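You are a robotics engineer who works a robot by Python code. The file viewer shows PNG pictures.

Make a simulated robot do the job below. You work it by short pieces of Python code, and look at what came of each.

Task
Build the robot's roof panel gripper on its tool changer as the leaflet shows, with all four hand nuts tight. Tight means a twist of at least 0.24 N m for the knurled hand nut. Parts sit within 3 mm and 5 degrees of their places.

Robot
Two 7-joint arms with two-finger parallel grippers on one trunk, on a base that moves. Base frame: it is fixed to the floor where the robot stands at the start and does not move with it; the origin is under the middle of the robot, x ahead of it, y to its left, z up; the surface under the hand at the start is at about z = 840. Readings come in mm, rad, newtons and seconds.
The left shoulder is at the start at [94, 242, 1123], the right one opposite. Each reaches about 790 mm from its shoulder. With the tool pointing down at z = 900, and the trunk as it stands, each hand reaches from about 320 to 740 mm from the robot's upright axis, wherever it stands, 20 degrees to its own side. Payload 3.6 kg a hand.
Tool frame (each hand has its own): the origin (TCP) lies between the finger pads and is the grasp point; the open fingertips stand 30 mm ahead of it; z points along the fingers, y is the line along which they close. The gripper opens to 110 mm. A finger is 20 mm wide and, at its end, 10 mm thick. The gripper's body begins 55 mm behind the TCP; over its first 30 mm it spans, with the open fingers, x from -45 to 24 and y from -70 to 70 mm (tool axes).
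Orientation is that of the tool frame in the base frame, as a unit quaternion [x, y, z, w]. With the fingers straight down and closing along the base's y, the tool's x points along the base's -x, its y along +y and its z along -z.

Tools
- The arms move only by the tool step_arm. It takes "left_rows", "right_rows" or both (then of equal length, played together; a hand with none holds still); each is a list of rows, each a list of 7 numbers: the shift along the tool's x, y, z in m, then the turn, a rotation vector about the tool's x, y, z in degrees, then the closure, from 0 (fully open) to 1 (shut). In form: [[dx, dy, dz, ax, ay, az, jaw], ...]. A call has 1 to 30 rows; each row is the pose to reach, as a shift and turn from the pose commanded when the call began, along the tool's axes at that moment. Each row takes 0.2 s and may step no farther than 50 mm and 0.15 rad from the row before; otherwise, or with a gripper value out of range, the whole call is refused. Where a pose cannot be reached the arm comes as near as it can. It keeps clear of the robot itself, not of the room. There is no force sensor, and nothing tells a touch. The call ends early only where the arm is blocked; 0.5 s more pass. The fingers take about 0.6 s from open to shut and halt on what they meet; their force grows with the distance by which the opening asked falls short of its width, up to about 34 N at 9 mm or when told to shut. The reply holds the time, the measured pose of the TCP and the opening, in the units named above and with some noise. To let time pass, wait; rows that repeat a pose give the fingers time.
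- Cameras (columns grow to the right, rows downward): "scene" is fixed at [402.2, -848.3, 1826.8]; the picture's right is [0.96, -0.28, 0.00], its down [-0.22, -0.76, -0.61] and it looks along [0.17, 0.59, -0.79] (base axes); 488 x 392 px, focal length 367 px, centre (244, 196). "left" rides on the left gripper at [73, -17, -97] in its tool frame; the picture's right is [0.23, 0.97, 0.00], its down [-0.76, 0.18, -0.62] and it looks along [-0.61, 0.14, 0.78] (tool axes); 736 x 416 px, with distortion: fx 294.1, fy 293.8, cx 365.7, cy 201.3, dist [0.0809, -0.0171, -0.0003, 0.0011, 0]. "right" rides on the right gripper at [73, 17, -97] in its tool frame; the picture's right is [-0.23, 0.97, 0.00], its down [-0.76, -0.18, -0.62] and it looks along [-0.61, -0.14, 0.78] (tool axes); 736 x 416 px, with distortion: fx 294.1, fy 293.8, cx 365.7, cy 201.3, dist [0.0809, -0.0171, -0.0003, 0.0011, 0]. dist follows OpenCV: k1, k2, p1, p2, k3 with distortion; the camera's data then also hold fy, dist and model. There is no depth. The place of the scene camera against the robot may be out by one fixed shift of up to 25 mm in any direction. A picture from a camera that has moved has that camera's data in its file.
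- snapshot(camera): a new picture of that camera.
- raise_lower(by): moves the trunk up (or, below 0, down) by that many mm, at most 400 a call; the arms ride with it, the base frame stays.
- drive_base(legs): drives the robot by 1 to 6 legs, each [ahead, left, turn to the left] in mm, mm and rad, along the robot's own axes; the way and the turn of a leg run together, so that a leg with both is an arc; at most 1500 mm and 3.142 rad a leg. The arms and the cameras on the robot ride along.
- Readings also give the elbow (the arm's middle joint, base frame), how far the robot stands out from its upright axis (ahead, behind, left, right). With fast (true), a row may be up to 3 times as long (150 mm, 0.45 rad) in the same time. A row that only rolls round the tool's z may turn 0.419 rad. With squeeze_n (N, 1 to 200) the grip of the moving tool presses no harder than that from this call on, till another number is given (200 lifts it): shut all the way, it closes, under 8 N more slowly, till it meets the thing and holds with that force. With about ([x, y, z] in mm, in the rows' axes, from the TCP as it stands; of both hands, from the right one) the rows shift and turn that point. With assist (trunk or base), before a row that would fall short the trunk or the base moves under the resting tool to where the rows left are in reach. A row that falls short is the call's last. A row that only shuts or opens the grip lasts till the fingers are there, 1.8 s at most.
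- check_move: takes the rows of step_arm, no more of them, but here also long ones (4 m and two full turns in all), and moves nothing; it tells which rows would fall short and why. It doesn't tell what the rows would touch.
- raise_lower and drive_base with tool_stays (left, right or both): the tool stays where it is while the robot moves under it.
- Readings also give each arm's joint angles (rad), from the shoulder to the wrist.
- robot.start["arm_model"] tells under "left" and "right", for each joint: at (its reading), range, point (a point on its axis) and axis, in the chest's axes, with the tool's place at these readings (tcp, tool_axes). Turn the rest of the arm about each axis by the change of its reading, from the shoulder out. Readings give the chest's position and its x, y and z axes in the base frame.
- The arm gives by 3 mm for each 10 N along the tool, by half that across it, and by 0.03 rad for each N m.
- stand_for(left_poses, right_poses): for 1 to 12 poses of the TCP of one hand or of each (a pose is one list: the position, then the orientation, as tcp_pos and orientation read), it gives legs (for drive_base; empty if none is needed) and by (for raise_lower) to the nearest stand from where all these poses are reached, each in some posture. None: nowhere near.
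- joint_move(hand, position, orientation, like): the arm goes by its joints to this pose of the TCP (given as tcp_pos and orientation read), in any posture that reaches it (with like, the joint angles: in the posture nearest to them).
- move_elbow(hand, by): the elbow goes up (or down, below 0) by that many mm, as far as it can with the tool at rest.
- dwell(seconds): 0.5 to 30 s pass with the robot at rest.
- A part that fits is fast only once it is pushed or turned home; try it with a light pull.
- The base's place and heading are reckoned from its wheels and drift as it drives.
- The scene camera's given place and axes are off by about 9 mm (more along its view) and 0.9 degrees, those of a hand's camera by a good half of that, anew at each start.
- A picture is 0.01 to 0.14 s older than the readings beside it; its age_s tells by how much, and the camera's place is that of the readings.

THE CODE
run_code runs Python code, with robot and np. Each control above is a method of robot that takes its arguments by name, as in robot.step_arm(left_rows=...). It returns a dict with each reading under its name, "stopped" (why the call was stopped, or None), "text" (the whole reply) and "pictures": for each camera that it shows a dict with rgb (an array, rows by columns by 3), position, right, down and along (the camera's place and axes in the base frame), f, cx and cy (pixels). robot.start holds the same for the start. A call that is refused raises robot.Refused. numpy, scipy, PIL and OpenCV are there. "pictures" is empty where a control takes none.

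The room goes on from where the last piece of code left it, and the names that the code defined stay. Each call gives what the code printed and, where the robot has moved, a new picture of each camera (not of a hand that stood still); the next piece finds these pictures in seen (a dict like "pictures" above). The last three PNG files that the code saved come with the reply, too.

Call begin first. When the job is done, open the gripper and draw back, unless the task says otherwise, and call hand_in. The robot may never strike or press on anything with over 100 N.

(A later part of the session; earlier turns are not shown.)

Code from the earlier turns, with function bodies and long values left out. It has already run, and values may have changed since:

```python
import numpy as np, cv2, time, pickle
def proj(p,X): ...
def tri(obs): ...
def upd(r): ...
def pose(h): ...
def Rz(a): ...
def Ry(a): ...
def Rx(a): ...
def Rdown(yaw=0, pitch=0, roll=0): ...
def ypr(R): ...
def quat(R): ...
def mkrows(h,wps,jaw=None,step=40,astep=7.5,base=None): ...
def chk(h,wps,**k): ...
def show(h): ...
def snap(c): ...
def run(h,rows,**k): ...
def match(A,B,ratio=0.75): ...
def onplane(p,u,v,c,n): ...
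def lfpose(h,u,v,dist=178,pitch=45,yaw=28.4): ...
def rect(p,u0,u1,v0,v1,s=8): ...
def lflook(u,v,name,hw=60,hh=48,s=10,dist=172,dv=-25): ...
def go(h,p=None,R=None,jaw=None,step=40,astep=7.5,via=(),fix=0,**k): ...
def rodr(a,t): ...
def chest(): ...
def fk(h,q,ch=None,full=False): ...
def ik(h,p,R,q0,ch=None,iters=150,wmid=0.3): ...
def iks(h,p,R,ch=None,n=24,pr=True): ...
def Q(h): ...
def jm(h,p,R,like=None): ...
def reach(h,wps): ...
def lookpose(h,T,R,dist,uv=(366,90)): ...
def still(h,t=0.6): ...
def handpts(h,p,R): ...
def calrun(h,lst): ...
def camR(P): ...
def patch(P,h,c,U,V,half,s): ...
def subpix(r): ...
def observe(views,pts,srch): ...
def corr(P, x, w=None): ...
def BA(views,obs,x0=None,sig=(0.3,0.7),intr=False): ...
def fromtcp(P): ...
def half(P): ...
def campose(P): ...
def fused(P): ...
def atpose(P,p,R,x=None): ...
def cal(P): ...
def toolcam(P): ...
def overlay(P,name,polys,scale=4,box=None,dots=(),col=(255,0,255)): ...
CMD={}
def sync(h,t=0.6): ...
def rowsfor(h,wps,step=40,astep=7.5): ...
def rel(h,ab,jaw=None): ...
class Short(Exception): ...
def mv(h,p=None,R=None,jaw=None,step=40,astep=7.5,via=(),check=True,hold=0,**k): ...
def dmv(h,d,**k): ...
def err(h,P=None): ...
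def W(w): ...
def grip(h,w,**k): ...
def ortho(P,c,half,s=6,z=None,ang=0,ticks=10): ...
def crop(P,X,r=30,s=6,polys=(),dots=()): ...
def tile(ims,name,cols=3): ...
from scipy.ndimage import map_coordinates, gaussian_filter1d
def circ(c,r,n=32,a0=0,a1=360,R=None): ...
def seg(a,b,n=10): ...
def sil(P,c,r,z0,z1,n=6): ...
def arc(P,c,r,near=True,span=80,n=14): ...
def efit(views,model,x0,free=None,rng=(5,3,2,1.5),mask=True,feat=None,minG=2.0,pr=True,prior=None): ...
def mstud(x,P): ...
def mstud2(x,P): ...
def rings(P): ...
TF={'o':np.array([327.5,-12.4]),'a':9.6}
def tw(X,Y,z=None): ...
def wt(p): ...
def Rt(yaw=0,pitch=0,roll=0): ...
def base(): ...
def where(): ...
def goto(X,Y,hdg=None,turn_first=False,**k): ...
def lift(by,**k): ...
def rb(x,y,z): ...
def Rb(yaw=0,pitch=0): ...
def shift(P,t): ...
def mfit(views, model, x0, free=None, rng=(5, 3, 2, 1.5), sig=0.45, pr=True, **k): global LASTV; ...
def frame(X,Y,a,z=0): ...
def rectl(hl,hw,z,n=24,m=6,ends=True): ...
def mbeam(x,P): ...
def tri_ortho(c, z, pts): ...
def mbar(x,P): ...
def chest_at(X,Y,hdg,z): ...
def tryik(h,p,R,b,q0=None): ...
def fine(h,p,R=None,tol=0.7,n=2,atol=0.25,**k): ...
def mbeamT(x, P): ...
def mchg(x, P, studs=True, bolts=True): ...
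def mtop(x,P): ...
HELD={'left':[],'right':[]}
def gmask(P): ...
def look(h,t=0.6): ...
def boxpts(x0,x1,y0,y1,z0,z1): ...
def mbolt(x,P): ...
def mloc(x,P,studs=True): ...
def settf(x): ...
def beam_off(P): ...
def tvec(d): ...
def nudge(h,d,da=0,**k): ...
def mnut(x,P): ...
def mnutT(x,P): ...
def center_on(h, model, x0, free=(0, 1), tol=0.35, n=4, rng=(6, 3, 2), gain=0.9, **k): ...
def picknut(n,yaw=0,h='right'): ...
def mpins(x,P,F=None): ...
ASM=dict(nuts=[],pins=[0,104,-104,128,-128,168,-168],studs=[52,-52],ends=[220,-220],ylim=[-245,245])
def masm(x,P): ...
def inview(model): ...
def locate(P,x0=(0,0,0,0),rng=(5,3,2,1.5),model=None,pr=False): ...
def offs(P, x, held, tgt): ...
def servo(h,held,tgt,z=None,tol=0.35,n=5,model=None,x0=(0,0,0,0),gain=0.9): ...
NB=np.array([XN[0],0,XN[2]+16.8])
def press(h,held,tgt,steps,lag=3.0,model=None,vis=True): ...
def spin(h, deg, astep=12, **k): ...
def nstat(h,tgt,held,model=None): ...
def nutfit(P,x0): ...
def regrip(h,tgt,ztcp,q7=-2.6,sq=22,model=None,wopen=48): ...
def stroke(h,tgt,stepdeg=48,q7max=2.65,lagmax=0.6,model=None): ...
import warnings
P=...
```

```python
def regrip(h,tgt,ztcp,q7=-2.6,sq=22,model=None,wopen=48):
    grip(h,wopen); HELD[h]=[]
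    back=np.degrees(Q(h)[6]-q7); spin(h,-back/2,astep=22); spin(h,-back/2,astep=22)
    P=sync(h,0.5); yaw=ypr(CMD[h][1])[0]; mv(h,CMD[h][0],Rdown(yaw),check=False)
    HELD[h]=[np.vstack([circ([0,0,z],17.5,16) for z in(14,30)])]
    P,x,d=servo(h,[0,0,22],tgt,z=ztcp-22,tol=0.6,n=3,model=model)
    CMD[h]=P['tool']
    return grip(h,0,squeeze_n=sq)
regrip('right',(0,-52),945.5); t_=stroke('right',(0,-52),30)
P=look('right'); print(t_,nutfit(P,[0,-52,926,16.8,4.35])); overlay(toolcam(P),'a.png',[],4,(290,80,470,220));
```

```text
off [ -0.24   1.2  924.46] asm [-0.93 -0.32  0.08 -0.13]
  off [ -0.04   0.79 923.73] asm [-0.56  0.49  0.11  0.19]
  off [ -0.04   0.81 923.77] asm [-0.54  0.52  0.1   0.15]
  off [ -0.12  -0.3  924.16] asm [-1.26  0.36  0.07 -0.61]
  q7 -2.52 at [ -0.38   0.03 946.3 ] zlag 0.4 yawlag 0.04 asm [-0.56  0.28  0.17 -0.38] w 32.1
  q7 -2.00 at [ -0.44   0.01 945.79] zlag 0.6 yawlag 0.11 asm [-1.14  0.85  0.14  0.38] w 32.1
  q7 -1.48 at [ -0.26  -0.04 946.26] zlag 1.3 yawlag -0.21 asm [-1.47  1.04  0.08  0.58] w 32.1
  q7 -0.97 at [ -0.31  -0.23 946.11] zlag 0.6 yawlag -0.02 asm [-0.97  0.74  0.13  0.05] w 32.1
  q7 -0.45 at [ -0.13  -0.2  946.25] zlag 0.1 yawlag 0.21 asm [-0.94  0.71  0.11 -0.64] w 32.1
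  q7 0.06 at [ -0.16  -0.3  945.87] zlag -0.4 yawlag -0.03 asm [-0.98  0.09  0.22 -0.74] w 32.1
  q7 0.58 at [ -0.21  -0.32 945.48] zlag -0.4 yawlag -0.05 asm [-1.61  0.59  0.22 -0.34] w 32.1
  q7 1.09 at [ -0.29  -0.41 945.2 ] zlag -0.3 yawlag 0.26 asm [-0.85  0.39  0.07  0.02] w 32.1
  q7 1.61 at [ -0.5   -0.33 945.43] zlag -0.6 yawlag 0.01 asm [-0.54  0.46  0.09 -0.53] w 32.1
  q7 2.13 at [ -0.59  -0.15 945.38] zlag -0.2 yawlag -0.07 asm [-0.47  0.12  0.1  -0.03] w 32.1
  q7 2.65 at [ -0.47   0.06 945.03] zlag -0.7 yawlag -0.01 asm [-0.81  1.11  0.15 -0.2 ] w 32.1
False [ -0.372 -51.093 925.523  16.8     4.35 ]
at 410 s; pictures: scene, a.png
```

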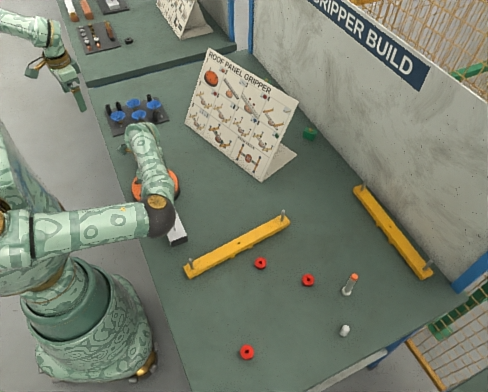

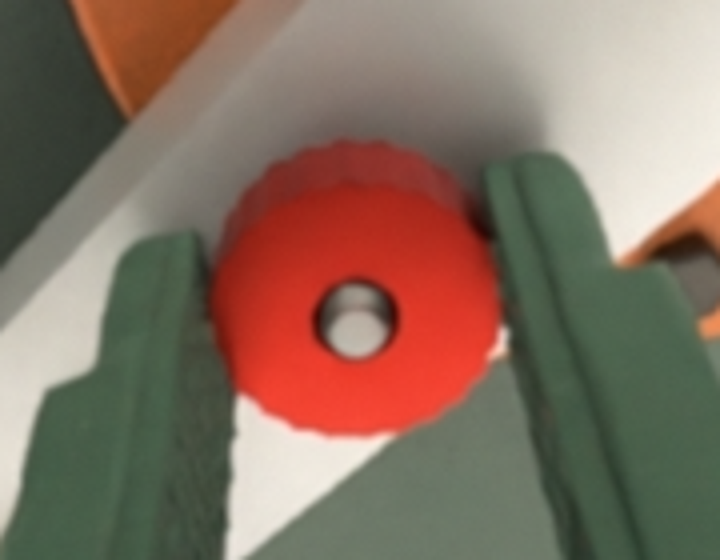

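```python
def knurl(P):
    T=dict(toolcam(P),occ=[]); xt=efit([T],mnutT,[0,0,19],rng=(5,3,2),pr=False)
    a=np.radians(np.r_[np.linspace(135,225,181)]); rr=np.arange(14.5,19.5,0.1)
    X=xt[:3]+np.stack([np.cos(a)[:,None]*rr,np.sin(a)[:,None]*rr,0*a[:,None]*rr],-1)
    uv=proj(T,X.reshape(-1,3)).reshape(len(a),len(rr),2); im=P['rgb'].astype(float); f=im[...,0]-im[...,1]
    s=map_coordinates(f,[uv[...,1],uv[...,0]],order=3); s=s/s[:,:5].mean(1,keepdims=True); r=s.sum(1)*0.1
    r=r-np.polyval(np.polyfit(a,r,4),a)
    return np.array([np.sum(r*np.exp(1j*n*a)*np.hanning(len(a)))/np.hanning(len(a)).sum()*2 for n in range(16,40)])
k=knurl(P); print(np.abs(k).round(2), 16+np.abs(k).argmax())
NK=int(16+np.abs(k).argmax())
def nstat(h,tgt,held,model=None):
    P=look(h,0.5); x=locate(P,model=model); d=offs(P,x,held,tgt); e=err(h,P); k=knurl(P)[NK-16]
    print('  q7 %.2f'%Q(h)[6],'at',d.round(1),'zlag %.1f'%e[0][2],'yawlag %.2f'%e[1][2],'asm',x.round(1),'knurl %.1f (%.2f)'%(np.degrees(np.angle(k))/NK,abs(k))); return P,x,d,e
regrip('right',(0,-52),944.5); t_=stroke('right',(0,-52),30)
P=look('right'); print(t_,nutfit(P,[0,-52,925,16.8,4.35])); overlay(toolcam(P),'a.png',[],4,(290,80,470,220));
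```

```text
[0.03 0.03 0.03 0.03 0.05 0.07 0.1  0.11 0.12 0.12 0.11 0.09 0.07 0.05 0.03 0.02 0.02 0.01 0.01 0.01 0.01 0.01 0.01 0.01] 24
  off [  0.19  -1.1  923.12] asm [-0.33  0.16  0.13 -0.95]
  off [ -0.33  -0.41 923.83] asm [-1.07  0.64  0.17 -0.63]
  q7 -2.53 at [ -0.4   0.1 946. ] zlag 0.9 yawlag 0.08 asm [-0.5  0.7  0.3  0.1] knurl -5.5 (0.11)
  q7 -2.02 at [ -0.3  -0.  945.5] zlag 0.8 yawlag -0.04 asm [-0.5  1.   0.2  0.5] knurl -6.1 (0.12)
  q7 -1.50 at [  0.    0.1 945.9] zlag 0.9 yawlag 0.17 asm [-0.7  0.6  0.2  0.2] knurl 7.1 (0.14)
  q7 -0.99 at [  0.5  -0.1 946.1] zlag 0.7 yawlag 0.46 asm [-1.2  0.3  0.1 -0.2] knurl 4.6 (0.06)
  q7 -0.47 at [  0.1  -0.4 945.8] zlag -0.2 yawlag 0.14 asm [-0.9  0.6  0.2 -0.8] knurl 6.4 (0.06)
  q7 0.05 at [ -0.1  -0.5 945. ] zlag -0.3 yawlag 0.19 asm [-0.6  0.7  0.3 -0.1] knurl 6.6 (0.10)
  q7 0.56 at [ -0.2  -0.4 944.9] zlag -0.6 yawlag 0.45 asm [-1.1  0.8  0.2 -0.3] knurl 6.8 (0.13)
  q7 1.08 at [ -0.    0.3 945. ] zlag -1.2 yawlag 0.41 asm [-1.3 -0.3  0.2 -1. ] knurl -7.2 (0.14)
  q7 1.60 at [ -0.5  -0.2 945.5] zlag 0.5 yawlag 0.45 asm [-0.   0.7  0.2  0.2] knurl 6.7 (0.09)
  q7 2.12 at [ -0.3  -0.2 946.1] zlag 1.2 yawlag 0.26 asm [0.4 0.2 0.1 0.3] knurl -6.6 (0.07)
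  q7 2.63 at [  0.2  -0.2 945.6] zlag 1.1 yawlag 0.13 asm [-0.6  1.4  0.   0.7] knurl -6.0 (0.17)
False [ -0.357 -50.757 926.661  16.8     4.35 ]
at 434 s; pictures: scene, a.png
```

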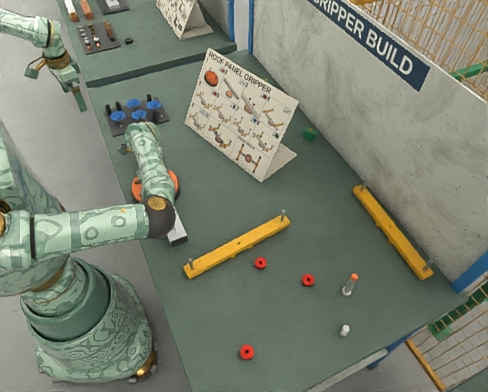

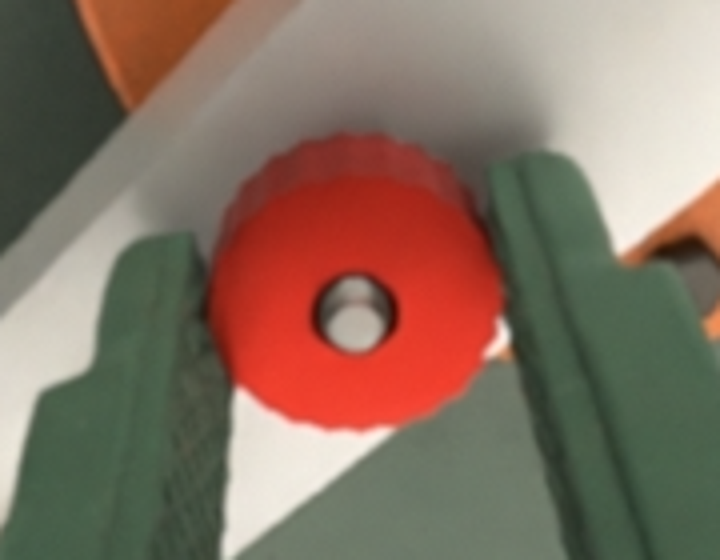

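```python
regrip('right',(0,-52),943.5,q7=-0.9,sq=200)
def probe(h,tgt,steps,model=None):
    out=[]
    for s in [0]+list(steps):
        if s: spin(h,s,astep=4)
        P=look(h,0.6); x=locate(P,model=model); e=err(h,P); k=knurl(P)[NK-16]
        vy=(ypr(P['tool'][1])[0]-x[2]-ypr(CMD[h][1])[0]+180)%360-180
        print('  step',s,'q7 %.3f'%Q(h)[6],'lag read %.2f'%e[1][2],'lag vision %.2f'%vy,'knurl %.1f (%.2f)'%(np.degrees(np.angle(k))/NK,abs(k)),'w',P['w'],'asm ang %.2f'%x[2])
    return P
P=probe('right',(0,-52),[2,2,2,2,3,3,3,3,4,4])
```

```text
off [  0.41  -0.18 923.84] asm [-0.91  0.28  0.11  0.34]
  off [ -0.06  -0.31 921.38] asm [-0.97  0.2   0.21 -0.92]
  step 0 q7 -0.855 lag read 0.00 lag vision -0.19 knurl 0.1 (0.14) w 32.5 asm ang 0.20
  step 2 q7 -0.826 lag read 0.09 lag vision -0.03 knurl -1.4 (0.16) w 32.4 asm ang 0.12
  step 2 q7 -0.791 lag read 0.15 lag vision -0.02 knurl -4.7 (0.17) w 32.1 asm ang 0.17
  step 2 q7 -0.763 lag read 0.44 lag vision 0.35 knurl -6.7 (0.12) w 32.4 asm ang 0.09
  step 2 q7 -0.724 lag read 0.16 lag vision 0.10 knurl 4.9 (0.10) w 31.9 asm ang 0.05
  step 3 q7 -0.668 lag read 0.25 lag vision 0.12 knurl -5.1 (0.03) w 31.9 asm ang 0.13
  step 3 q7 -0.621 lag read 0.48 lag vision 0.34 knurl 7.3 (0.13) w 31.9 asm ang 0.14
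  step 3 q7 -0.571 lag read 0.44 lag vision 0.35 knurl 6.7 (0.07) w 31.9 asm ang 0.09
  step 3 q7 -0.520 lag read 0.50 lag vision 0.44 knurl 7.3 (0.07) w 31.9 asm ang 0.06
  step 4 q7 -0.443 lag read 0.29 lag vision 0.17 knurl 6.7 (0.05) w 32.2 asm ang 0.12
  step 4 q7 -0.377 lag read 0.74 lag vision 0.57 knurl 6.5 (0.12) w 32.4 asm ang 0.17
at 453 s; pictures: scene, right
```

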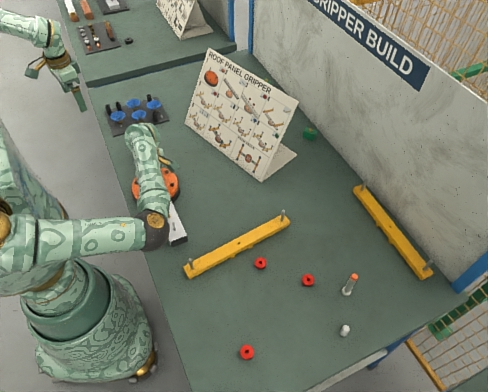

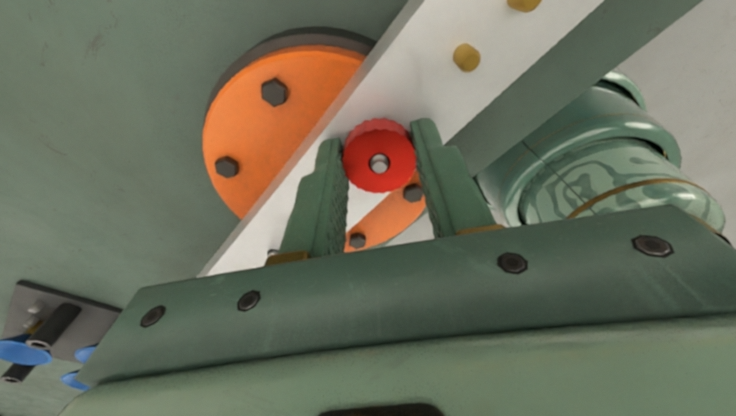

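```python
P=probe('right',(0,-52),[2.5]*18)
```

```text
step 0 q7 -0.374 lag read 0.46 lag vision 0.39 knurl 5.5 (0.14) w 32.4 asm ang 0.07
  step 2.5 q7 -0.335 lag read 0.48 lag vision 0.31 knurl 4.9 (0.13) w 32.4 asm ang 0.18
  step 2.5 q7 -0.295 lag read 0.55 lag vision 0.38 knurl 5.0 (0.12) w 32.4 asm ang 0.18
  step 2.5 q7 -0.251 lag read 0.49 lag vision 0.15 knurl 4.2 (0.13) w 32.4 asm ang 0.34
  step 2.5 q7 -0.208 lag read 0.56 lag vision 0.24 knurl 4.4 (0.14) w 32.4 asm ang 0.32
  step 2.5 q7 -0.166 lag read 0.59 lag vision 0.24 knurl 4.1 (0.13) w 32.3 asm ang 0.35
  step 2.5 q7 -0.122 lag read 0.56 lag vision 0.30 knurl 3.9 (0.14) w 32.3 asm ang 0.27
  step 2.5 q7 -0.075 lag read 0.47 lag vision 0.21 knurl 2.1 (0.16) w 32.4 asm ang 0.26
  step 2.5 q7 -0.035 lag read 0.62 lag vision 0.37 knurl 0.9 (0.14) w 32.5 asm ang 0.25
  step 2.5 q7 0.010 lag read 0.41 lag vision 0.25 knurl -0.9 (0.12) w 32.7 asm ang 0.17
  step 2.5 q7 0.056 lag read 0.38 lag vision 0.21 knurl -2.5 (0.14) w 33.1 asm ang 0.17
  step 2.5 q7 0.101 lag read 0.20 lag vision 0.02 knurl -5.4 (0.11) w 33.2 asm ang 0.18
  step 2.5 q7 0.138 lag read 0.54 lag vision 0.34 knurl -7.2 (0.12) w 33.0 asm ang 0.20
  step 2.5 q7 0.185 lag read 0.23 lag vision 0.18 knurl 5.7 (0.11) w 33.0 asm ang 0.06
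  step 2.5 q7 0.225 lag read 0.29 lag vision 0.18 knurl 3.0 (0.12) w 32.9 asm ang 0.11
  step 2.5 q7 0.267 lag read 0.37 lag vision 0.21 knurl 0.9 (0.13) w 32.7 asm ang 0.16
  step 2.5 q7 0.314 lag read 0.16 lag vision -0.02 knurl -2.2 (0.15) w 32.4 asm ang 0.18
  step 2.5 q7 0.356 lag read 0.16 lag vision -0.08 knurl -5.0 (0.10) w 32.2 asm ang 0.24
  step 2.5 q7 0.391 lag read 0.49 lag vision 0.31 knurl -6.4 (0.14) w 31.9 asm ang 0.18
at 472 s; pictures: scene, right
```

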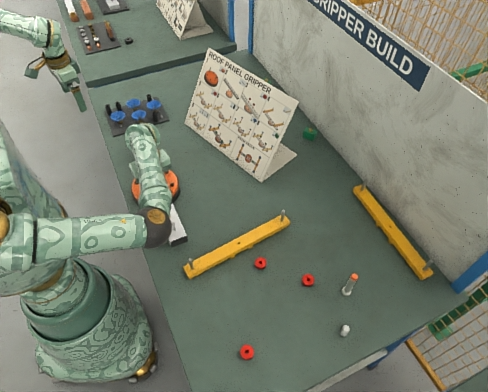

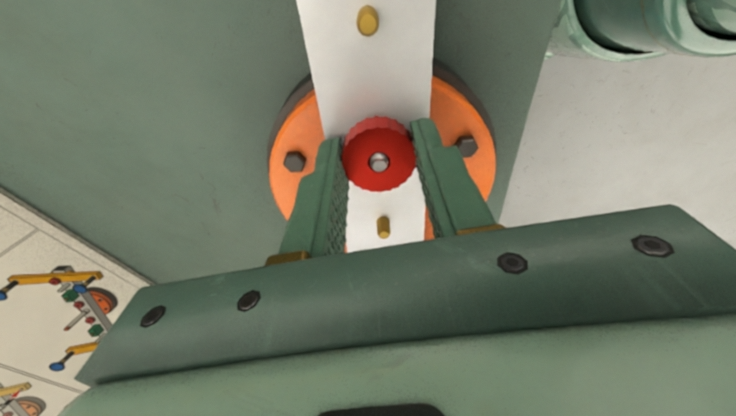

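```python
P=probe('right',(0,-52),[4]*17)
def springback(h,model=None):
    P=look(h,0.6); x=locate(P,model=model); a0=ypr(P['tool'][1])[0]; v0=a0-x[2]; q0=Q(h)[6]
    grip(h,48); P=look(h,0.8); x=locate(P,model=model); a1=ypr(P['tool'][1])[0]
    print('spring-back read %.2f vision %.2f deg; q7 %.3f'%(a0-a1,v0-(a1-x[2]),Q(h)[6]-q0))
springback('right')
```

```text
step 0 q7 0.391 lag read 0.40 lag vision 0.23 knurl -6.4 (0.15) w 31.9 asm ang 0.17
  step 4 q7 0.469 lag read 0.51 lag vision 0.32 knurl 5.4 (0.14) w 31.9 asm ang 0.19
  step 4 q7 0.539 lag read 0.44 lag vision 0.33 knurl 3.1 (0.10) w 32.3 asm ang 0.11
  step 4 q7 0.609 lag read 0.37 lag vision 0.23 knurl -1.1 (0.14) w 32.9 asm ang 0.13
  step 4 q7 0.675 lag read 0.33 lag vision 0.28 knurl -4.1 (0.13) w 33.0 asm ang 0.05
  step 4 q7 0.744 lag read 0.35 lag vision 0.29 knurl 7.5 (0.12) w 33.0 asm ang 0.06
  step 4 q7 0.813 lag read 0.28 lag vision 0.27 knurl 3.2 (0.10) w 32.9 asm ang 0.01
  step 4 q7 0.880 lag read 0.33 lag vision 0.22 knurl -1.4 (0.13) w 32.3 asm ang 0.11
  step 4 q7 0.946 lag read 0.29 lag vision 0.28 knurl -4.8 (0.14) w 32.2 asm ang 0.01
  step 4 q7 1.014 lag read 0.55 lag vision 0.55 knurl 7.4 (0.14) w 32.0 asm ang -0.00
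  step 4 q7 1.084 lag read 0.68 lag vision 0.62 knurl 4.4 (0.14) w 32.6 asm ang 0.06
  step 4 q7 1.154 lag read 0.59 lag vision 0.59 knurl 0.2 (0.17) w 32.2 asm ang 0.01
  step 4 q7 1.223 lag read 0.23 lag vision 0.32 knurl -3.9 (0.12) w 33.1 asm ang -0.09
  step 4 q7 1.290 lag read 0.29 lag vision 0.35 knurl 6.7 (0.12) w 33.2 asm ang -0.07
  step 4 q7 1.361 lag read 0.32 lag vision 0.38 knurl 4.0 (0.08) w 33.2 asm ang -0.06
  step 4 q7 1.436 lag read 0.15 lag vision 0.16 knurl 1.0 (0.09) w 32.3 asm ang -0.01
  step 4 q7 1.510 lag read 0.06 lag vision 0.12 knurl -3.7 (0.18) w 32.1 asm ang -0.06
  step 4 q7 1.569 lag read 0.49 lag vision 0.49 knurl 7.2 (0.16) w 31.9 asm ang -0.00
spring-back read 0.58 vision 0.53 deg; q7 0.010
at 496 s; pictures: scene, right
```

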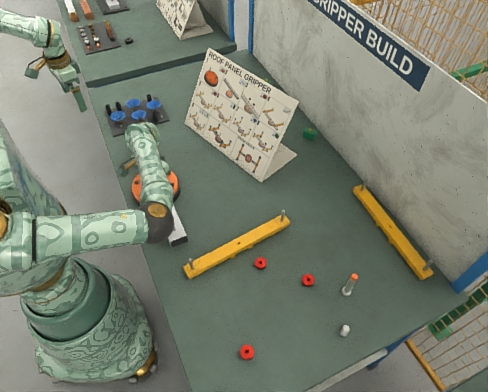

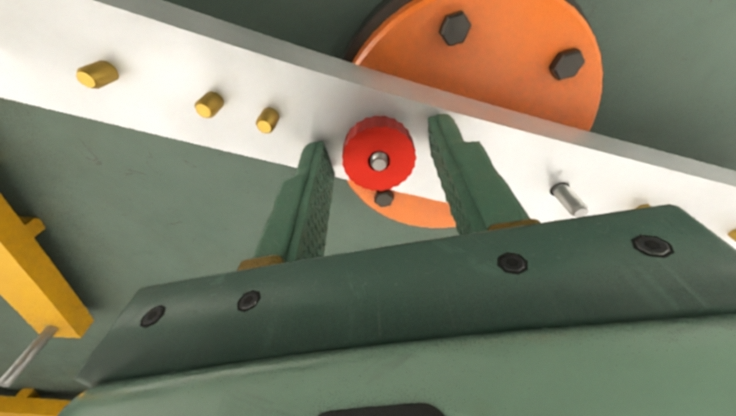

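```python
HELD['right']=[]; nudge('right',[0,0,75],step=25); sync('right')
ASM['studs']=[52]; ASM['nuts']=[(-52,925.8)]
mv('right',tw(0,-250,1030),Rt(20)); mv('right',tw(50,-600,1000),Rt(0))
XN=picknut([50,-600.3],20)
HELD['right']=[np.vstack([circ([XN[0],0,z],17.5,16) for z in(XN[2],XN[2]+13)])]
mv('right',tw(50,-580,1030),Rt(20)); mv('right',tw(0,-200,1030),Rt(80)); mv('right',tw(0,52,1020),Rt(180)); where()
P=look('right'); x=locate(P,rng=(8,5,3,2),pr=True)
overlay(P,'b.png',masm(x,P),2,(0,0,736,300));
```

```text
fit [  52.39 -599.46  856.7    16.8     4.35] n 52 / 52 mad 0.24 px
  off [-1.92 -2.29] part [  50.2 -600.4  856.7] tcp z 873.3
  off [0.12 0.22] part [  51.4 -599.8  856.7] tcp z 873.8
w 32.0
fit [-0.17 -0.05 16.47] n 40 / 56 mad 0.52 px
base T [-412.2 -102.6] hdg 4.7 chest z 1272.9
  left T [-140.7  249.9 1115.6] ypr [15.1 -0.2  0.3] w 110.1 q [ 2.27  1.43 -2.08  2.42  2.33 -1.93  1.77] elbow T [-343.  456. 1298.]
  right T [   0.9   53.4 1015.4] ypr [-180.1    0.4    0.1] w 32.0 q [ 1.19 -0.22 -1.19  1.22  1.82 -2.31 -0.93] elbow T [ -81. -220. 1148.]
fit [-0.38  0.22 -0.09 -0.77] n 305 / 440 mad 0.24 px
at 518 s; pictures: scene, right, a.png, b.png
```

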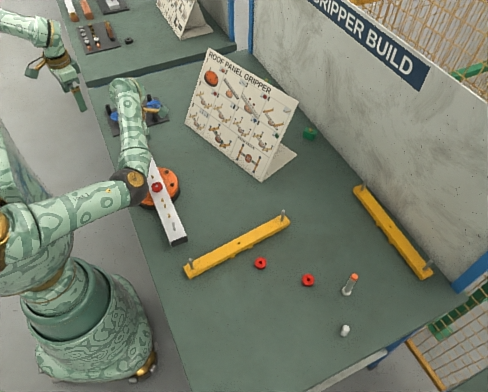

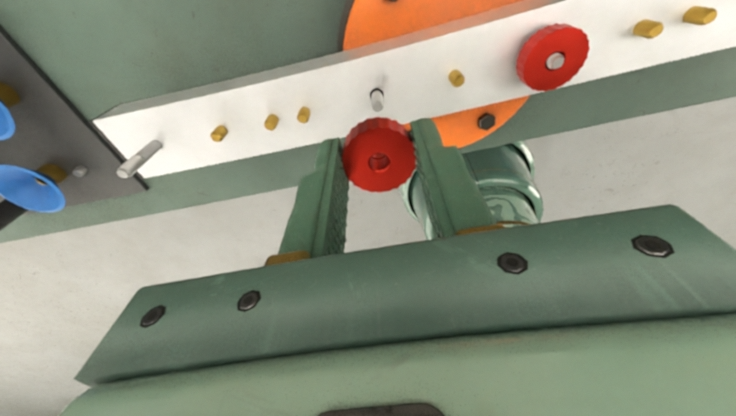

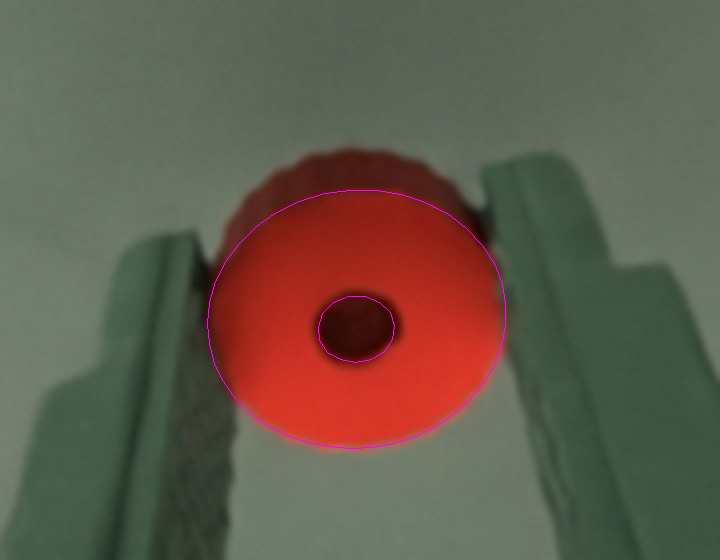

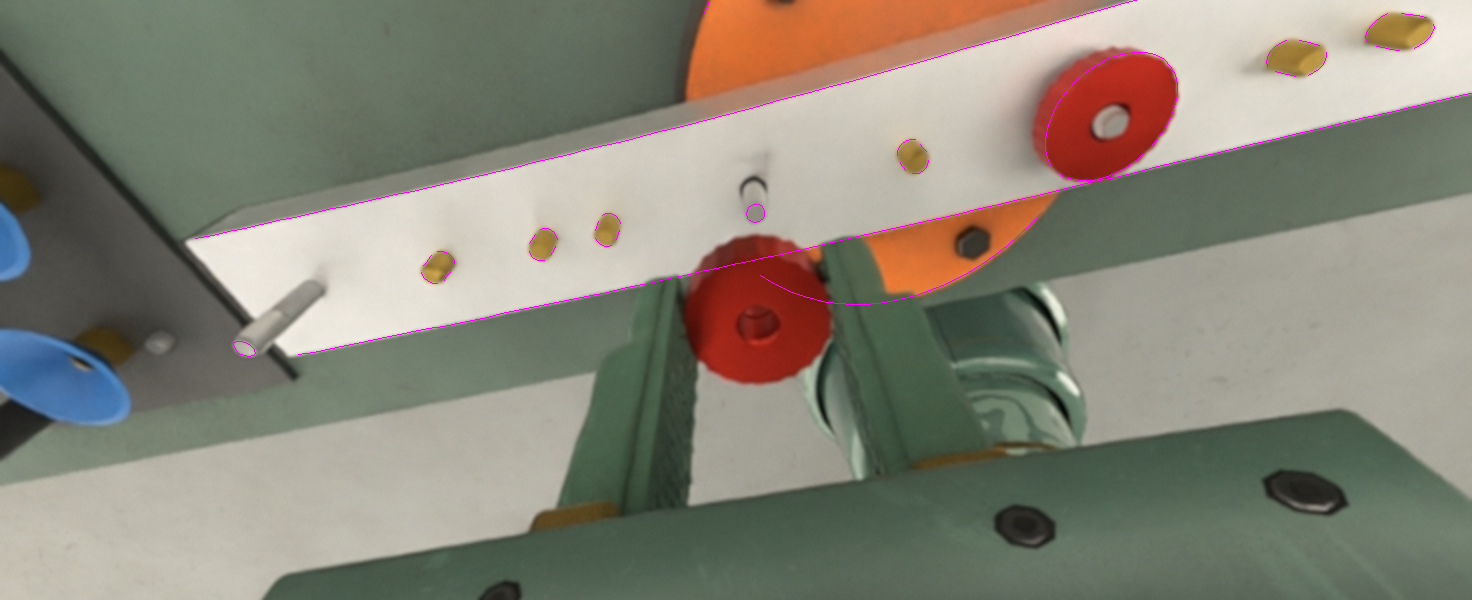

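```python
NB=np.array([XN[0],0,XN[2]+16])
fine('right',tw(0,52,933+NB[2]),Rt(180),step=20,n=1,tol=1.5)
P,x,d=servo('right',NB,(0,52),z=933,tol=0.45)
P,d,lag=press('right',NB,(0,52),[3,3,3,3,3,2,2,2,2],lag=2.2)
if d[2]<916.5:
    stroke('right',(0,52),50)
```

```text
off [  0.25  -0.09 932.84] asm [-1.05  0.27 -0.05 -0.61]
  at [  0.4   -0.69 930.96] lag 1.7 tilt [-0.22 -0.05 -0.21]
  at [ -0.59  -0.59 927.44] lag 1.1 tilt [-0.14 -0.09 -0.13]
  at [ -0.74  -0.53 924.44] lag 1.8 tilt [-0.05 -0.22 -0.07]
  at [ -0.72  -0.57 921.94] lag 2.3 tilt [ 0.08 -0.09 -0.05]
at 526 s; pictures: scene, right
```

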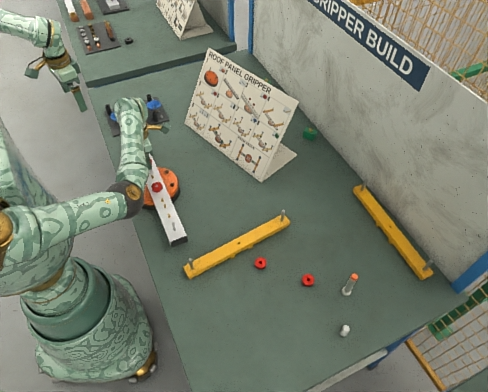

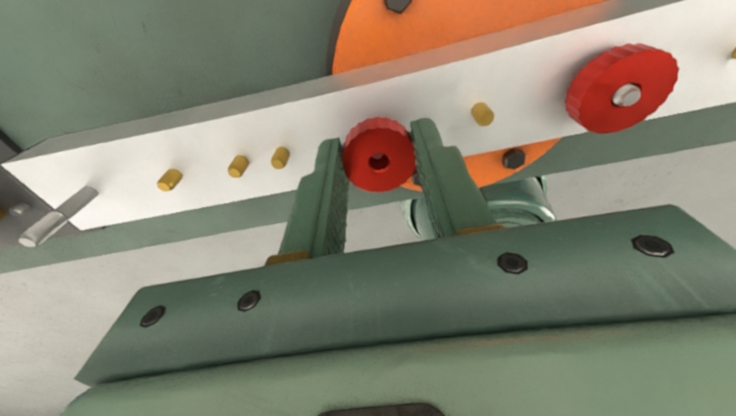

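```python
def press(h,held,tgt,steps,lag=2.2,model=None):
    # lowers in steps; stops when the picture shows that the part has fallen behind by 'lag' over the last steps
    P=look(h,0.5); x=locate(P,model=model); zs=[offs(P,x,held,tgt)[2]]; cs=[0]
    for s in steps:
        nudge(h,[0,0,-s],step=4); P=look(h,0.5); x=locate(P,model=model); d=offs(P,x,held,tgt); e=err(h,P)
        zs.append(d[2]); cs.append(cs[-1]+s); L=max((cs[-1]-cs[k])-(zs[k]-zs[-1]) for k in range(max(0,len(zs)-4),len(zs)-1))
        print('  at',d.round(2),'behind %.1f'%L,'tilt',e[1].round(2),'asm',x.round(1))
        if L>lag: break
    return P,d,L
P,d,lag=press('right',NB,(0,52),[3,2,2,2,2,2])
if d[2]<916.5:
    stroke('right',(0,52),50)
```

```text
at [ -0.74  -0.5  919.53] behind 0.6 tilt [ 0.   -0.29 -0.1 ] asm [-1.2  0.1 -0.1 -0.4]
  at [ -0.65  -0.28 916.84] behind -0.0 tilt [-0.12 -0.12 -0.16] asm [-1.2  0.5 -0.1 -0.7]
  at [ -0.44  -0.04 915.79] behind 1.0 tilt [-0.09 -0.17 -0.18] asm [-1.3  0.2  0.1 -0.4]
  at [ -0.44   0.02 915.76] behind 2.9 tilt [-0.07 -0.31 -0.12] asm [-1.2  0.2  0.1 -0.3]
  q7 -1.09 at [ -0.4   0.1 948.2] zlag 3.4 yawlag -0.11 asm [-1.3  0.2  0.1 -0.3] knurl -5.7 (0.19)
  q7 -0.23 at [ -0.5   0.  947.2] zlag 2.8 yawlag 0.09 asm [-0.8 -0.3 -0.1  0.1] knurl -4.4 (0.13)
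  q7 0.64 at [ -0.3  -0.2 947.9] zlag 1.9 yawlag 0.23 asm [-1.1 -0.2  0.  -1.6] knurl -5.2 (0.13)
  q7 1.52 at [ -0.3   0.1 947.4] zlag 3.2 yawlag -0.05 asm [-0.5  0.1  0.1  0.3] knurl -5.8 (0.14)
  q7 2.39 at [ -0.5   0.  947.3] zlag 3.2 yawlag 0.01 asm [-0.9  0.8  0.1  0.3] knurl -4.3 (0.15)
at 539 s; pictures: scene, right
```

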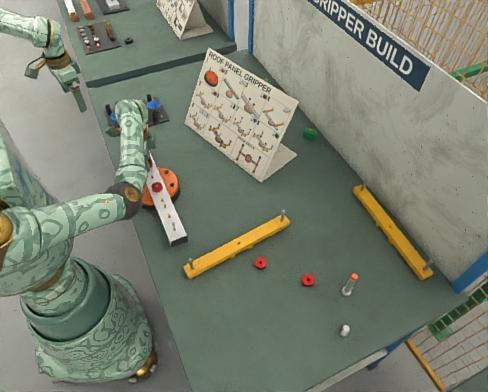

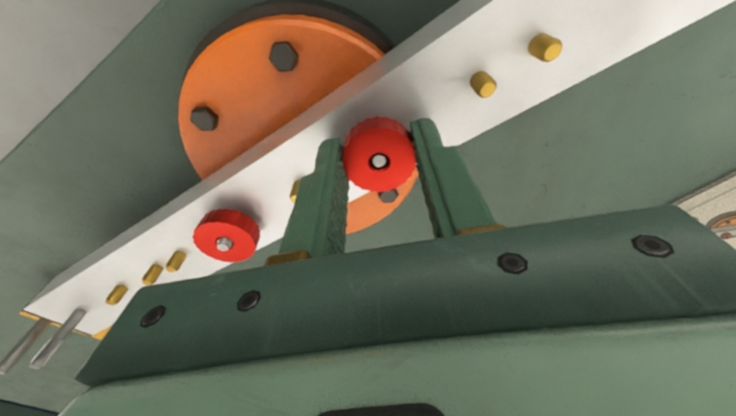

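```python
import io,contextlib
def quiet(f,*a,**k):
    with contextlib.redirect_stdout(io.StringIO()): return f(*a,**k)
def stroke2(h,tgt,model=None,stepdeg=37.5,q7max=2.75):
    rows=[]
    while True:
        P=look(h,0.5); x=locate(P,model=model); d=offs(P,x,[0,0,0],tgt); e=err(h,P); k=knurl(P)[NK-16]
        rows.append([d[2],e[1][2],np.degrees(np.angle(k))/NK,P['w'],*x[:3]])
        if Q(h)[6]+np.radians(stepdeg)>q7max or abs(x[2]-rows[0][6])>1.5: break
        spin(h,stepdeg)
    r=np.array(rows); print(' z',r[:,0].round(1),'\n lag',r[:,1].round(2),'\n knurl',r[:,2].round(0),'w',r[:,3].min(),r[:,3].max(),'asm',r[0,4:].round(1),r[-1,4:].round(1))
    return r
for k in range(5):
    quiet(regrip,'right',(0,52),946-0.6*k,sq=200); r=stroke2('right',(0,52))
    dk=(np.diff(r[:,2])+7.5)%15-7.5
    if (abs(dk[-3:])>4).sum()>=2: print('slipping'); break
```

```text
z [946.9 946.6 946.4 946.2 946.  945.9 945.6 945.6 945.2] 
 lag [ 0.02 -0.29 -0.07  0.07 -0.22 -0.21 -0.39 -0.41 -0.17] 
 knurl [-4.  7. -3. -5. -5. -5. -5. -5.  1.] w 32.6 32.6 asm [-0.6 -0.5  0. ] [-0.9  0.7  0.1]
 z [946.3 945.8 945.9 945.6 945.5 945.5 945.1 945.  944.7] 
 lag [-0.06 -0.01  0.16  0.23  0.18  0.29  0.34  0.33  0.21] 
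 knurl [-3. -5. -1. -3. -3. -3. -3. -3.  0.] w 32.5 32.5 asm [-0.9  0.2 -0. ] [-0.7 -0.6  0. ]
 z [945.3 945.1 945.1 944.8 944.7 944.6 944.1 944.3 943.7] 
 lag [-0.02 -0.16  0.11 -0.08 -0.3   0.08 -0.04 -0.01 -0.12] 
 knurl [-1. -3. -1. -1. -2. -2. -2. -5. -2.] w 32.7 32.7 asm [-0.2 -0.3 -0.1] [-0.5 -0.4  0.1]
 z [944.5 944.3 944.3 944.1 943.9 943.8 943.2 943.5 943. ] 
 lag [ 0.01 -0.03  0.03 -0.13 -0.02 -0.22 -0.32 -0.25 -0.08] 
 knurl [-1. -1.  2. -1. -2. -2. -2. -4. -1.] w 32.6 32.8 asm [-0.3 -0.3 -0. ] [-0.3 -1.   0. ]
 z [943.9 943.8 943.8 943.8 943.7 943.9 943.9 944.  943.9] 
 lag [0.02 0.1  0.38 0.21 0.45 0.27 0.58 0.68 0.39] 
 knurl [-1. -0. -7. -5.  7.  0. -6.  7. -3.] w 32.0 32.8 asm [-0.6  1.1 -0.1] [-0.9  0.7 -0.1]
slipping
at 648 s; pictures: scene, right
```

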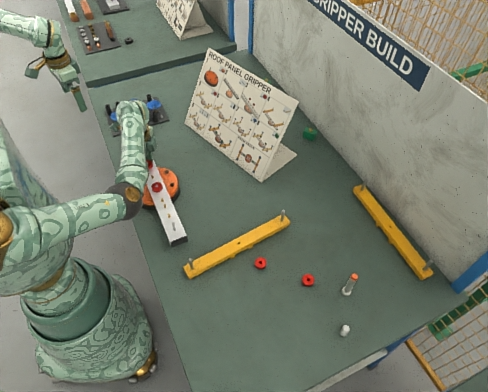

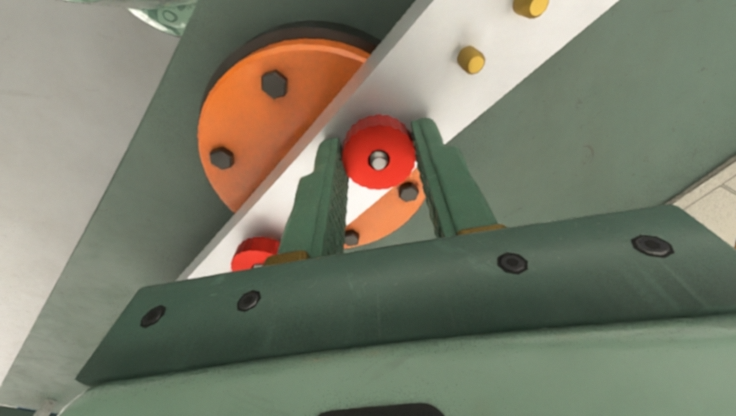

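```python
def verify(h,tgt,ztcp,model=None,q7=-0.5,n=14):
    quiet(regrip,h,tgt,ztcp,q7=q7,sq=200,model=model)
    rows=[]
    for i in range(n+8):
        if i: spin(h,4,astep=4)
        P=look(h,0.5); e=err(h,P); k=knurl(P)[NK-16]; rows.append([e[1][2],np.degrees(np.angle(k))/NK,P['w']])
        r=np.array(rows)
        if i>=n and r[-1,0]>=np.percentile(r[:,0],75): break
    dk=(np.diff(r[:,1])+4+7.5)%15-7.5
    print(' lag',r[:,0].round(2),'\n nut advance',np.cumsum(dk).round(0),'\n w',r[:,2]); springback(h,model); HELD[h]=[]
verify('right',(0,52),943.5)
ASM['studs']=[]; ASM['nuts']=[(-52,925.8),(52,925.8)]
nudge('right',[0,0,45],step=20); sync('right'); mv('right',tw(0,-52,990),Rt(60)); P=fine('right',tw(0,-52,960),Rt(60),n=1,tol=1.5); quiet(servo,'right',[0,0,22],(0,-52),z=922,tol=1)
verify('right',(0,-52),943.5)
```

```text
lag [0.01 0.72 0.4  0.32 0.23 0.72 0.54 0.56 0.75 0.6  0.49 0.49 0.52 0.97 0.75] 
 nut advance [1. 1. 0. 1. 2. 3. 3. 3. 4. 4. 4. 4. 4. 6.] 
 w [32.6 32.7 32.6 32.4 32.  31.9 32.1 32.2 32.6 32.8 32.8 32.4 32.3 32.  32. ]
spring-back read 0.53 vision 0.51 deg; q7 0.009
 lag [-0.11  0.42  0.64  0.59  0.55  0.64  0.3   0.44  0.17  0.65  0.67  0.61  0.4   0.42  0.7 ] 
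 nut advance [2. 4. 3. 4. 3. 4. 4. 4. 4. 6. 6. 7. 6. 8.] 
 w [31.9 31.9 32.2 32.3 32.7 33.  33.  32.5 32.  32.1 32.1 32.4 32.7 32.8 32.8]
spring-back read 0.60 vision 0.45 deg; q7 0.004
at 704 s; pictures: scene, right
```

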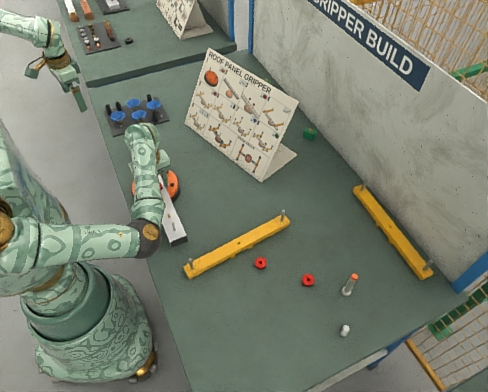

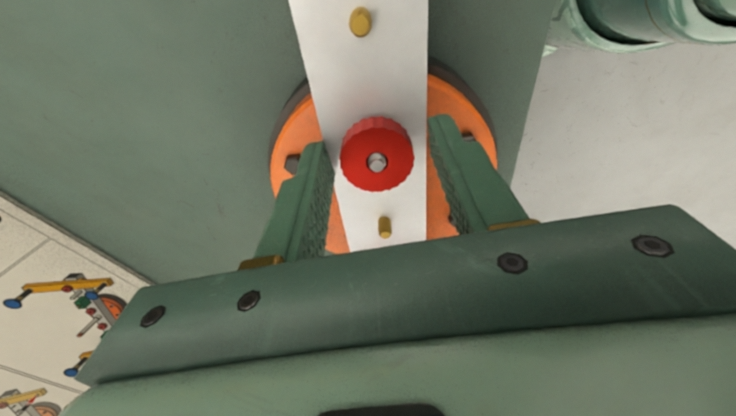

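```python
nudge('right',[0,0,80],step=25); sync('right')
B=[]
for X,Y,z,yw,pt in [(60,-300,1040,0,10),(150,-400,1000,90,10),(130,-340,1000,40,10),(165,-320,990,4,0)]:
    mv('right',tw(X,Y,z),Rt(yw,pt),jaw=0); B.append(look('right'))
where()
tile([ortho(P,tw(165,-318,872),(50,200),3,ang=TF['a']+94.4,ticks=50) for P in B],'a.png',1)
```

```text
base T [-412.2 -102.6] hdg 4.7 chest z 1273.8
  left T [-142.1  251.  1114.7] ypr [15.1 -0.2  0.3] w 110.1 q [ 2.27  1.43 -2.08  2.42  2.32 -1.92  1.77] elbow T [-349.  454. 1300.]
  right T [ 162.6 -322.4  988.8] ypr [ 3.8  0.2 -0.1] w 109.6 q [ 1.18  0.61 -1.06  1.29  1.83 -2.05  1.27] elbow T [ -83. -474. 1162.]
at 717 s; pictures: scene, right, a.png
```

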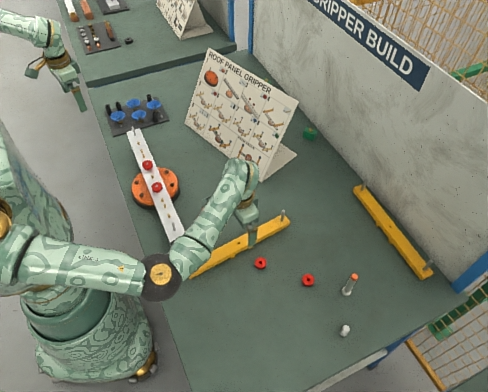

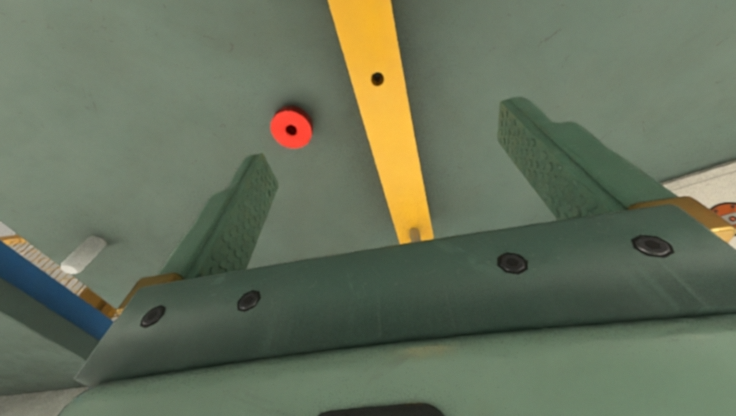

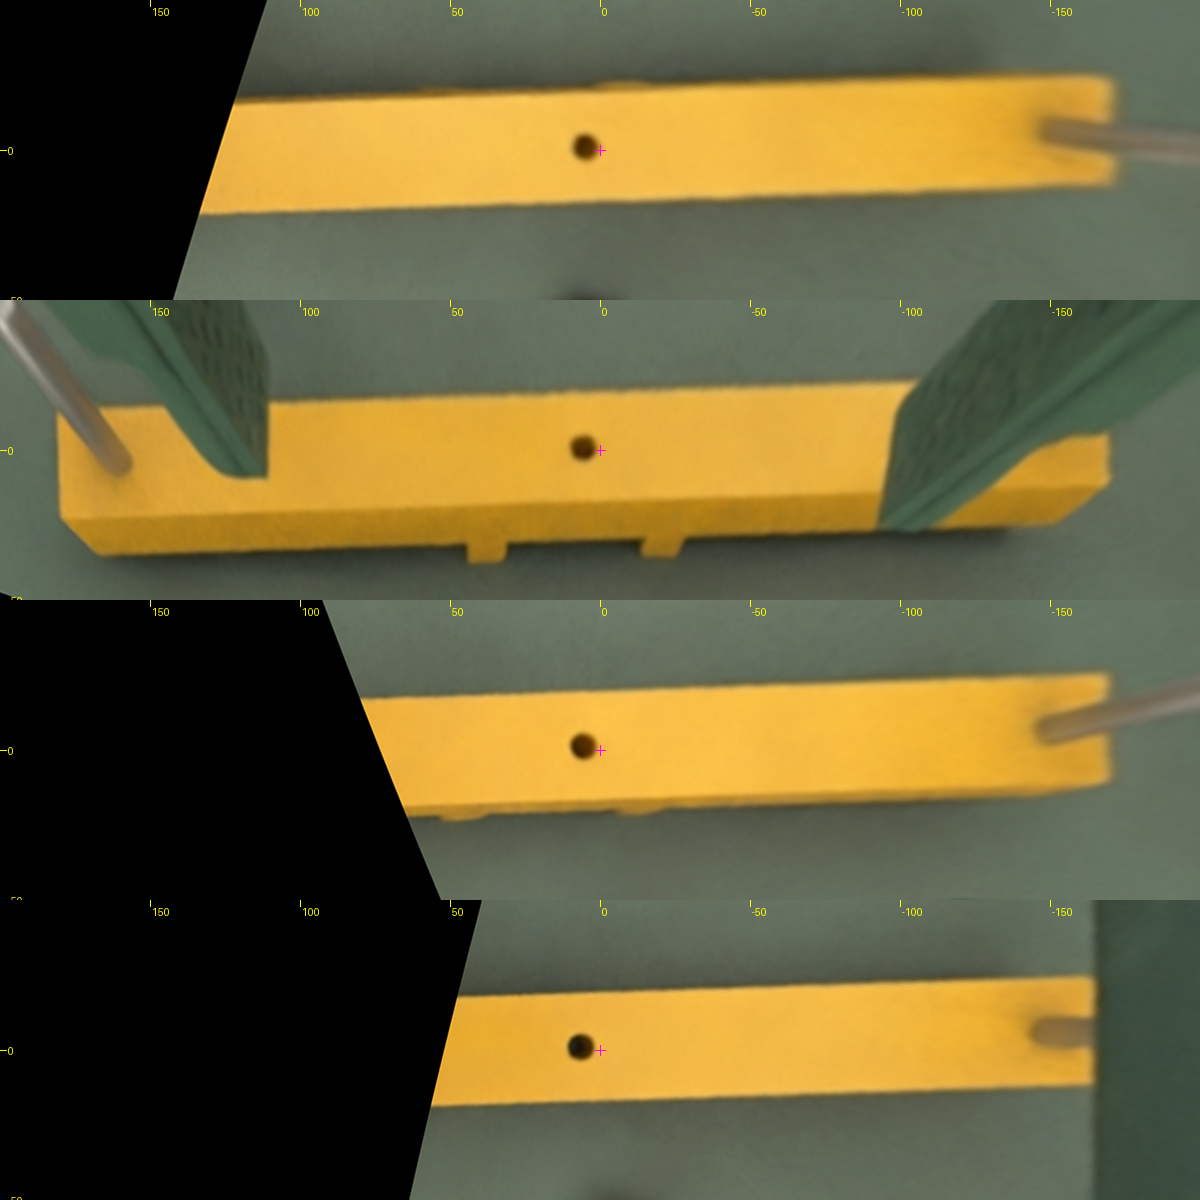

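```python
b1=mfit(B,mbar,[159.3,-317.5,6.1,872,175,18,4.3],rng=(5,3,2,1.5)); Bv=LASTV
def mbar2(x,P):
    F=frame(*b1[:3]); o=[F(seg([-170,-18,x[0]],[-45,-18,x[0]],12)),F(seg([45,-18,x[0]],[170,-18,x[0]],12))]
    for s in(1,-1): o+=[F(seg([s*(x[2]+2),-18,x[1]],[s*(x[3]-2),-18,x[1]],5)),F(seg([s*x[2],-18,x[1]+2],[s*x[2],-18,x[0]-2],4)),F(seg([s*x[3],-18,x[1]+2],[s*x[3],-18,x[0]-2],4))]
    return o
bb=efit([Bv[1]],mbar2,[852,840,25.5,38],rng=(3,2,1.5))
def mbarT(x,P):
    R=Rz(x[3])@Ry(x[4])@Rx(x[5]); o=np.array(x[:3])
    cs=[seg([-45,s*18,0],[62,s*18,0],30) for s in(1,-1)]+[circ([0,0,0],4.3,20)]
    return [o+c@R.T for c in cs]
def pickbar(b,yaw,h='right',ztcp=886.5):
    mv(h,tw(b[0],b[1],935),Rt(yaw),jaw=W(58),step=25); P=look(h)
    x=efit([P],mbar,b,free=[0,1,2],rng=(8,4,2)); yaw=yaw+((x[2]-yaw+90)%180-90)
    sync(h); P=fine(h,tw(x[0],x[1],ztcp),Rt(yaw),step=15,n=1,tol=1.0)
    for i in range(3):
        P=look(h,0.5); x=efit([P],mbar,x,free=[0,1,2],rng=(5,3,2),pr=False); d=x[:2]-wt(P['tool'][0])[:2]; print('  off',d,P['tool'][0][2])
        if np.linalg.norm(d)<0.8: break
        nudge(h,[*d,0])
    print('w',grip(h,0,squeeze_n=200)); P=look(h); z=P['tool'][0][2]-x[3]
    xt=efit([toolcam(P)],mbarT,[0,0,z,0,0,0],free=[0,1,3],rng=(5,3,2))
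    nudge(h,[0,0,30],step=10); P=look(h)
    xt=efit([toolcam(P)],mbarT,xt,free=[0,1,2,3,4],rng=(5,3,2)); overlay(toolcam(P),'a.png',mbarT(xt,P),3,(250,0,520,260))
    return xt
XR=pickbar(b1,b1[2])
```

```text
fit [ 159.36 -317.38    6.27  871.79  175.06   18.15    4.17] n 220 / 304 mad 0.17 px
  shifts [-0.1 -0.1 -1.1 -0.   0.1 -0.1 -0.1 -0.4  0.   0.5  0.3  0.2]
fit [851.75 840.34  25.46  39.97] n 47 / 50 mad 0.13 px
fit [ 159.02 -317.46    6.29  871.79  175.06   18.15    4.17] n 37 / 76 mad 0.31 px
  off [-0.33  -0.153] 886.1858938282003
w 35.8
fit [ 0.51  0.04 14.13  0.32  0.    0.  ] n 55 / 80 mad 0.16 px
fit [ 0.54  0.04 14.15  0.3  -0.38  0.  ] n 55 / 80 mad 0.16 px
at 725 s; pictures: scene, right, a.png
```

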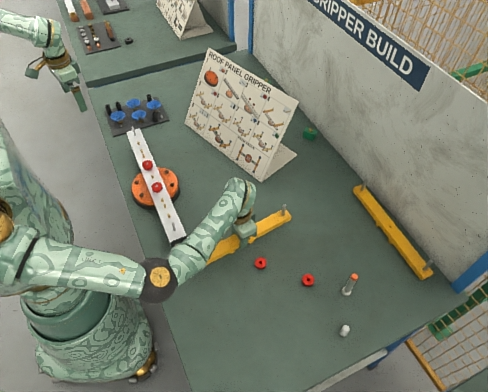

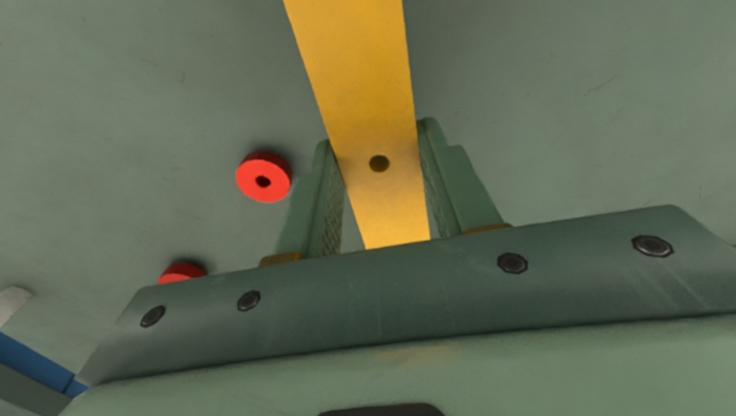

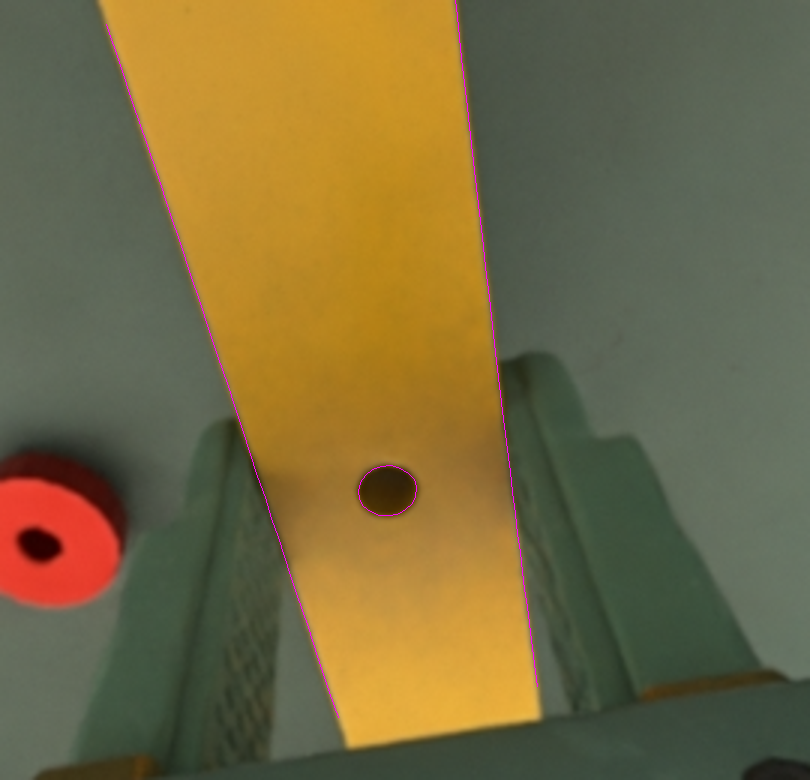

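```python
HELD['right']=[boxpts(-100,75,-18.5,18.5,XR[2],XR[2]+20)]
RB=np.array([XR[0],XR[1],XR[2]+20])
mv('right',tw(159,-317,1020),Rt(6),step=25); mv('right',tw(0,-220,1020),Rt(0+XR[3]),step=25); where()
P=fine('right',tw(0,-220,954+RB[2]),Rt(XR[3]),step=15,n=1,tol=1.5)
def baryaw(P,x,xt,tgt=0):
    v=P['tool'][1]@Rz(xt[3])@np.array([-1,0,0.]); return (np.degrees(np.arctan2(v[1],v[0]))-TF['a']-x[2]-tgt+90)%180-90
P,x,d=servo('right',RB,(0,-220),z=953,tol=0.45); print('yaw',baryaw(P,x,XR),ypr(P['tool'][1]))
overlay(P,'a.png',masm(x,P),2,(0,0,736,300));
```

```text
base T [-412.2 -102.6] hdg 4.7 chest z 1272.9
  left T [-141.2  250.1 1115.5] ypr [15.1 -0.2  0.4] w 110.1 q [ 2.27  1.43 -2.08  2.42  2.33 -1.93  1.77] elbow T [-349.  454. 1300.]
  right T [   1.2 -224.  1016.8] ypr [0.4 0.  0.2] w 35.8 q [ 1.24  0.7  -1.29  2.02  2.01 -2.11  2.06] elbow T [ -94. -496. 1174.]
  off [ -0.2    1.05 953.41] asm [-0.73 -0.23 -0.11  0.11]
  off [  0.54   0.19 953.71] asm [-0.22  0.37 -0.09  0.57]
  off [  0.51   0.23 953.66] asm [-0.3   0.34 -0.08  0.52]
  off [ -0.25  -0.33 953.9 ] asm [-0.4  -0.73 -0.06  0.43]
yaw 0.2825454509666372 [ 9.892 -0.051  0.155]
at 735 s; pictures: scene, right, a.png
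```

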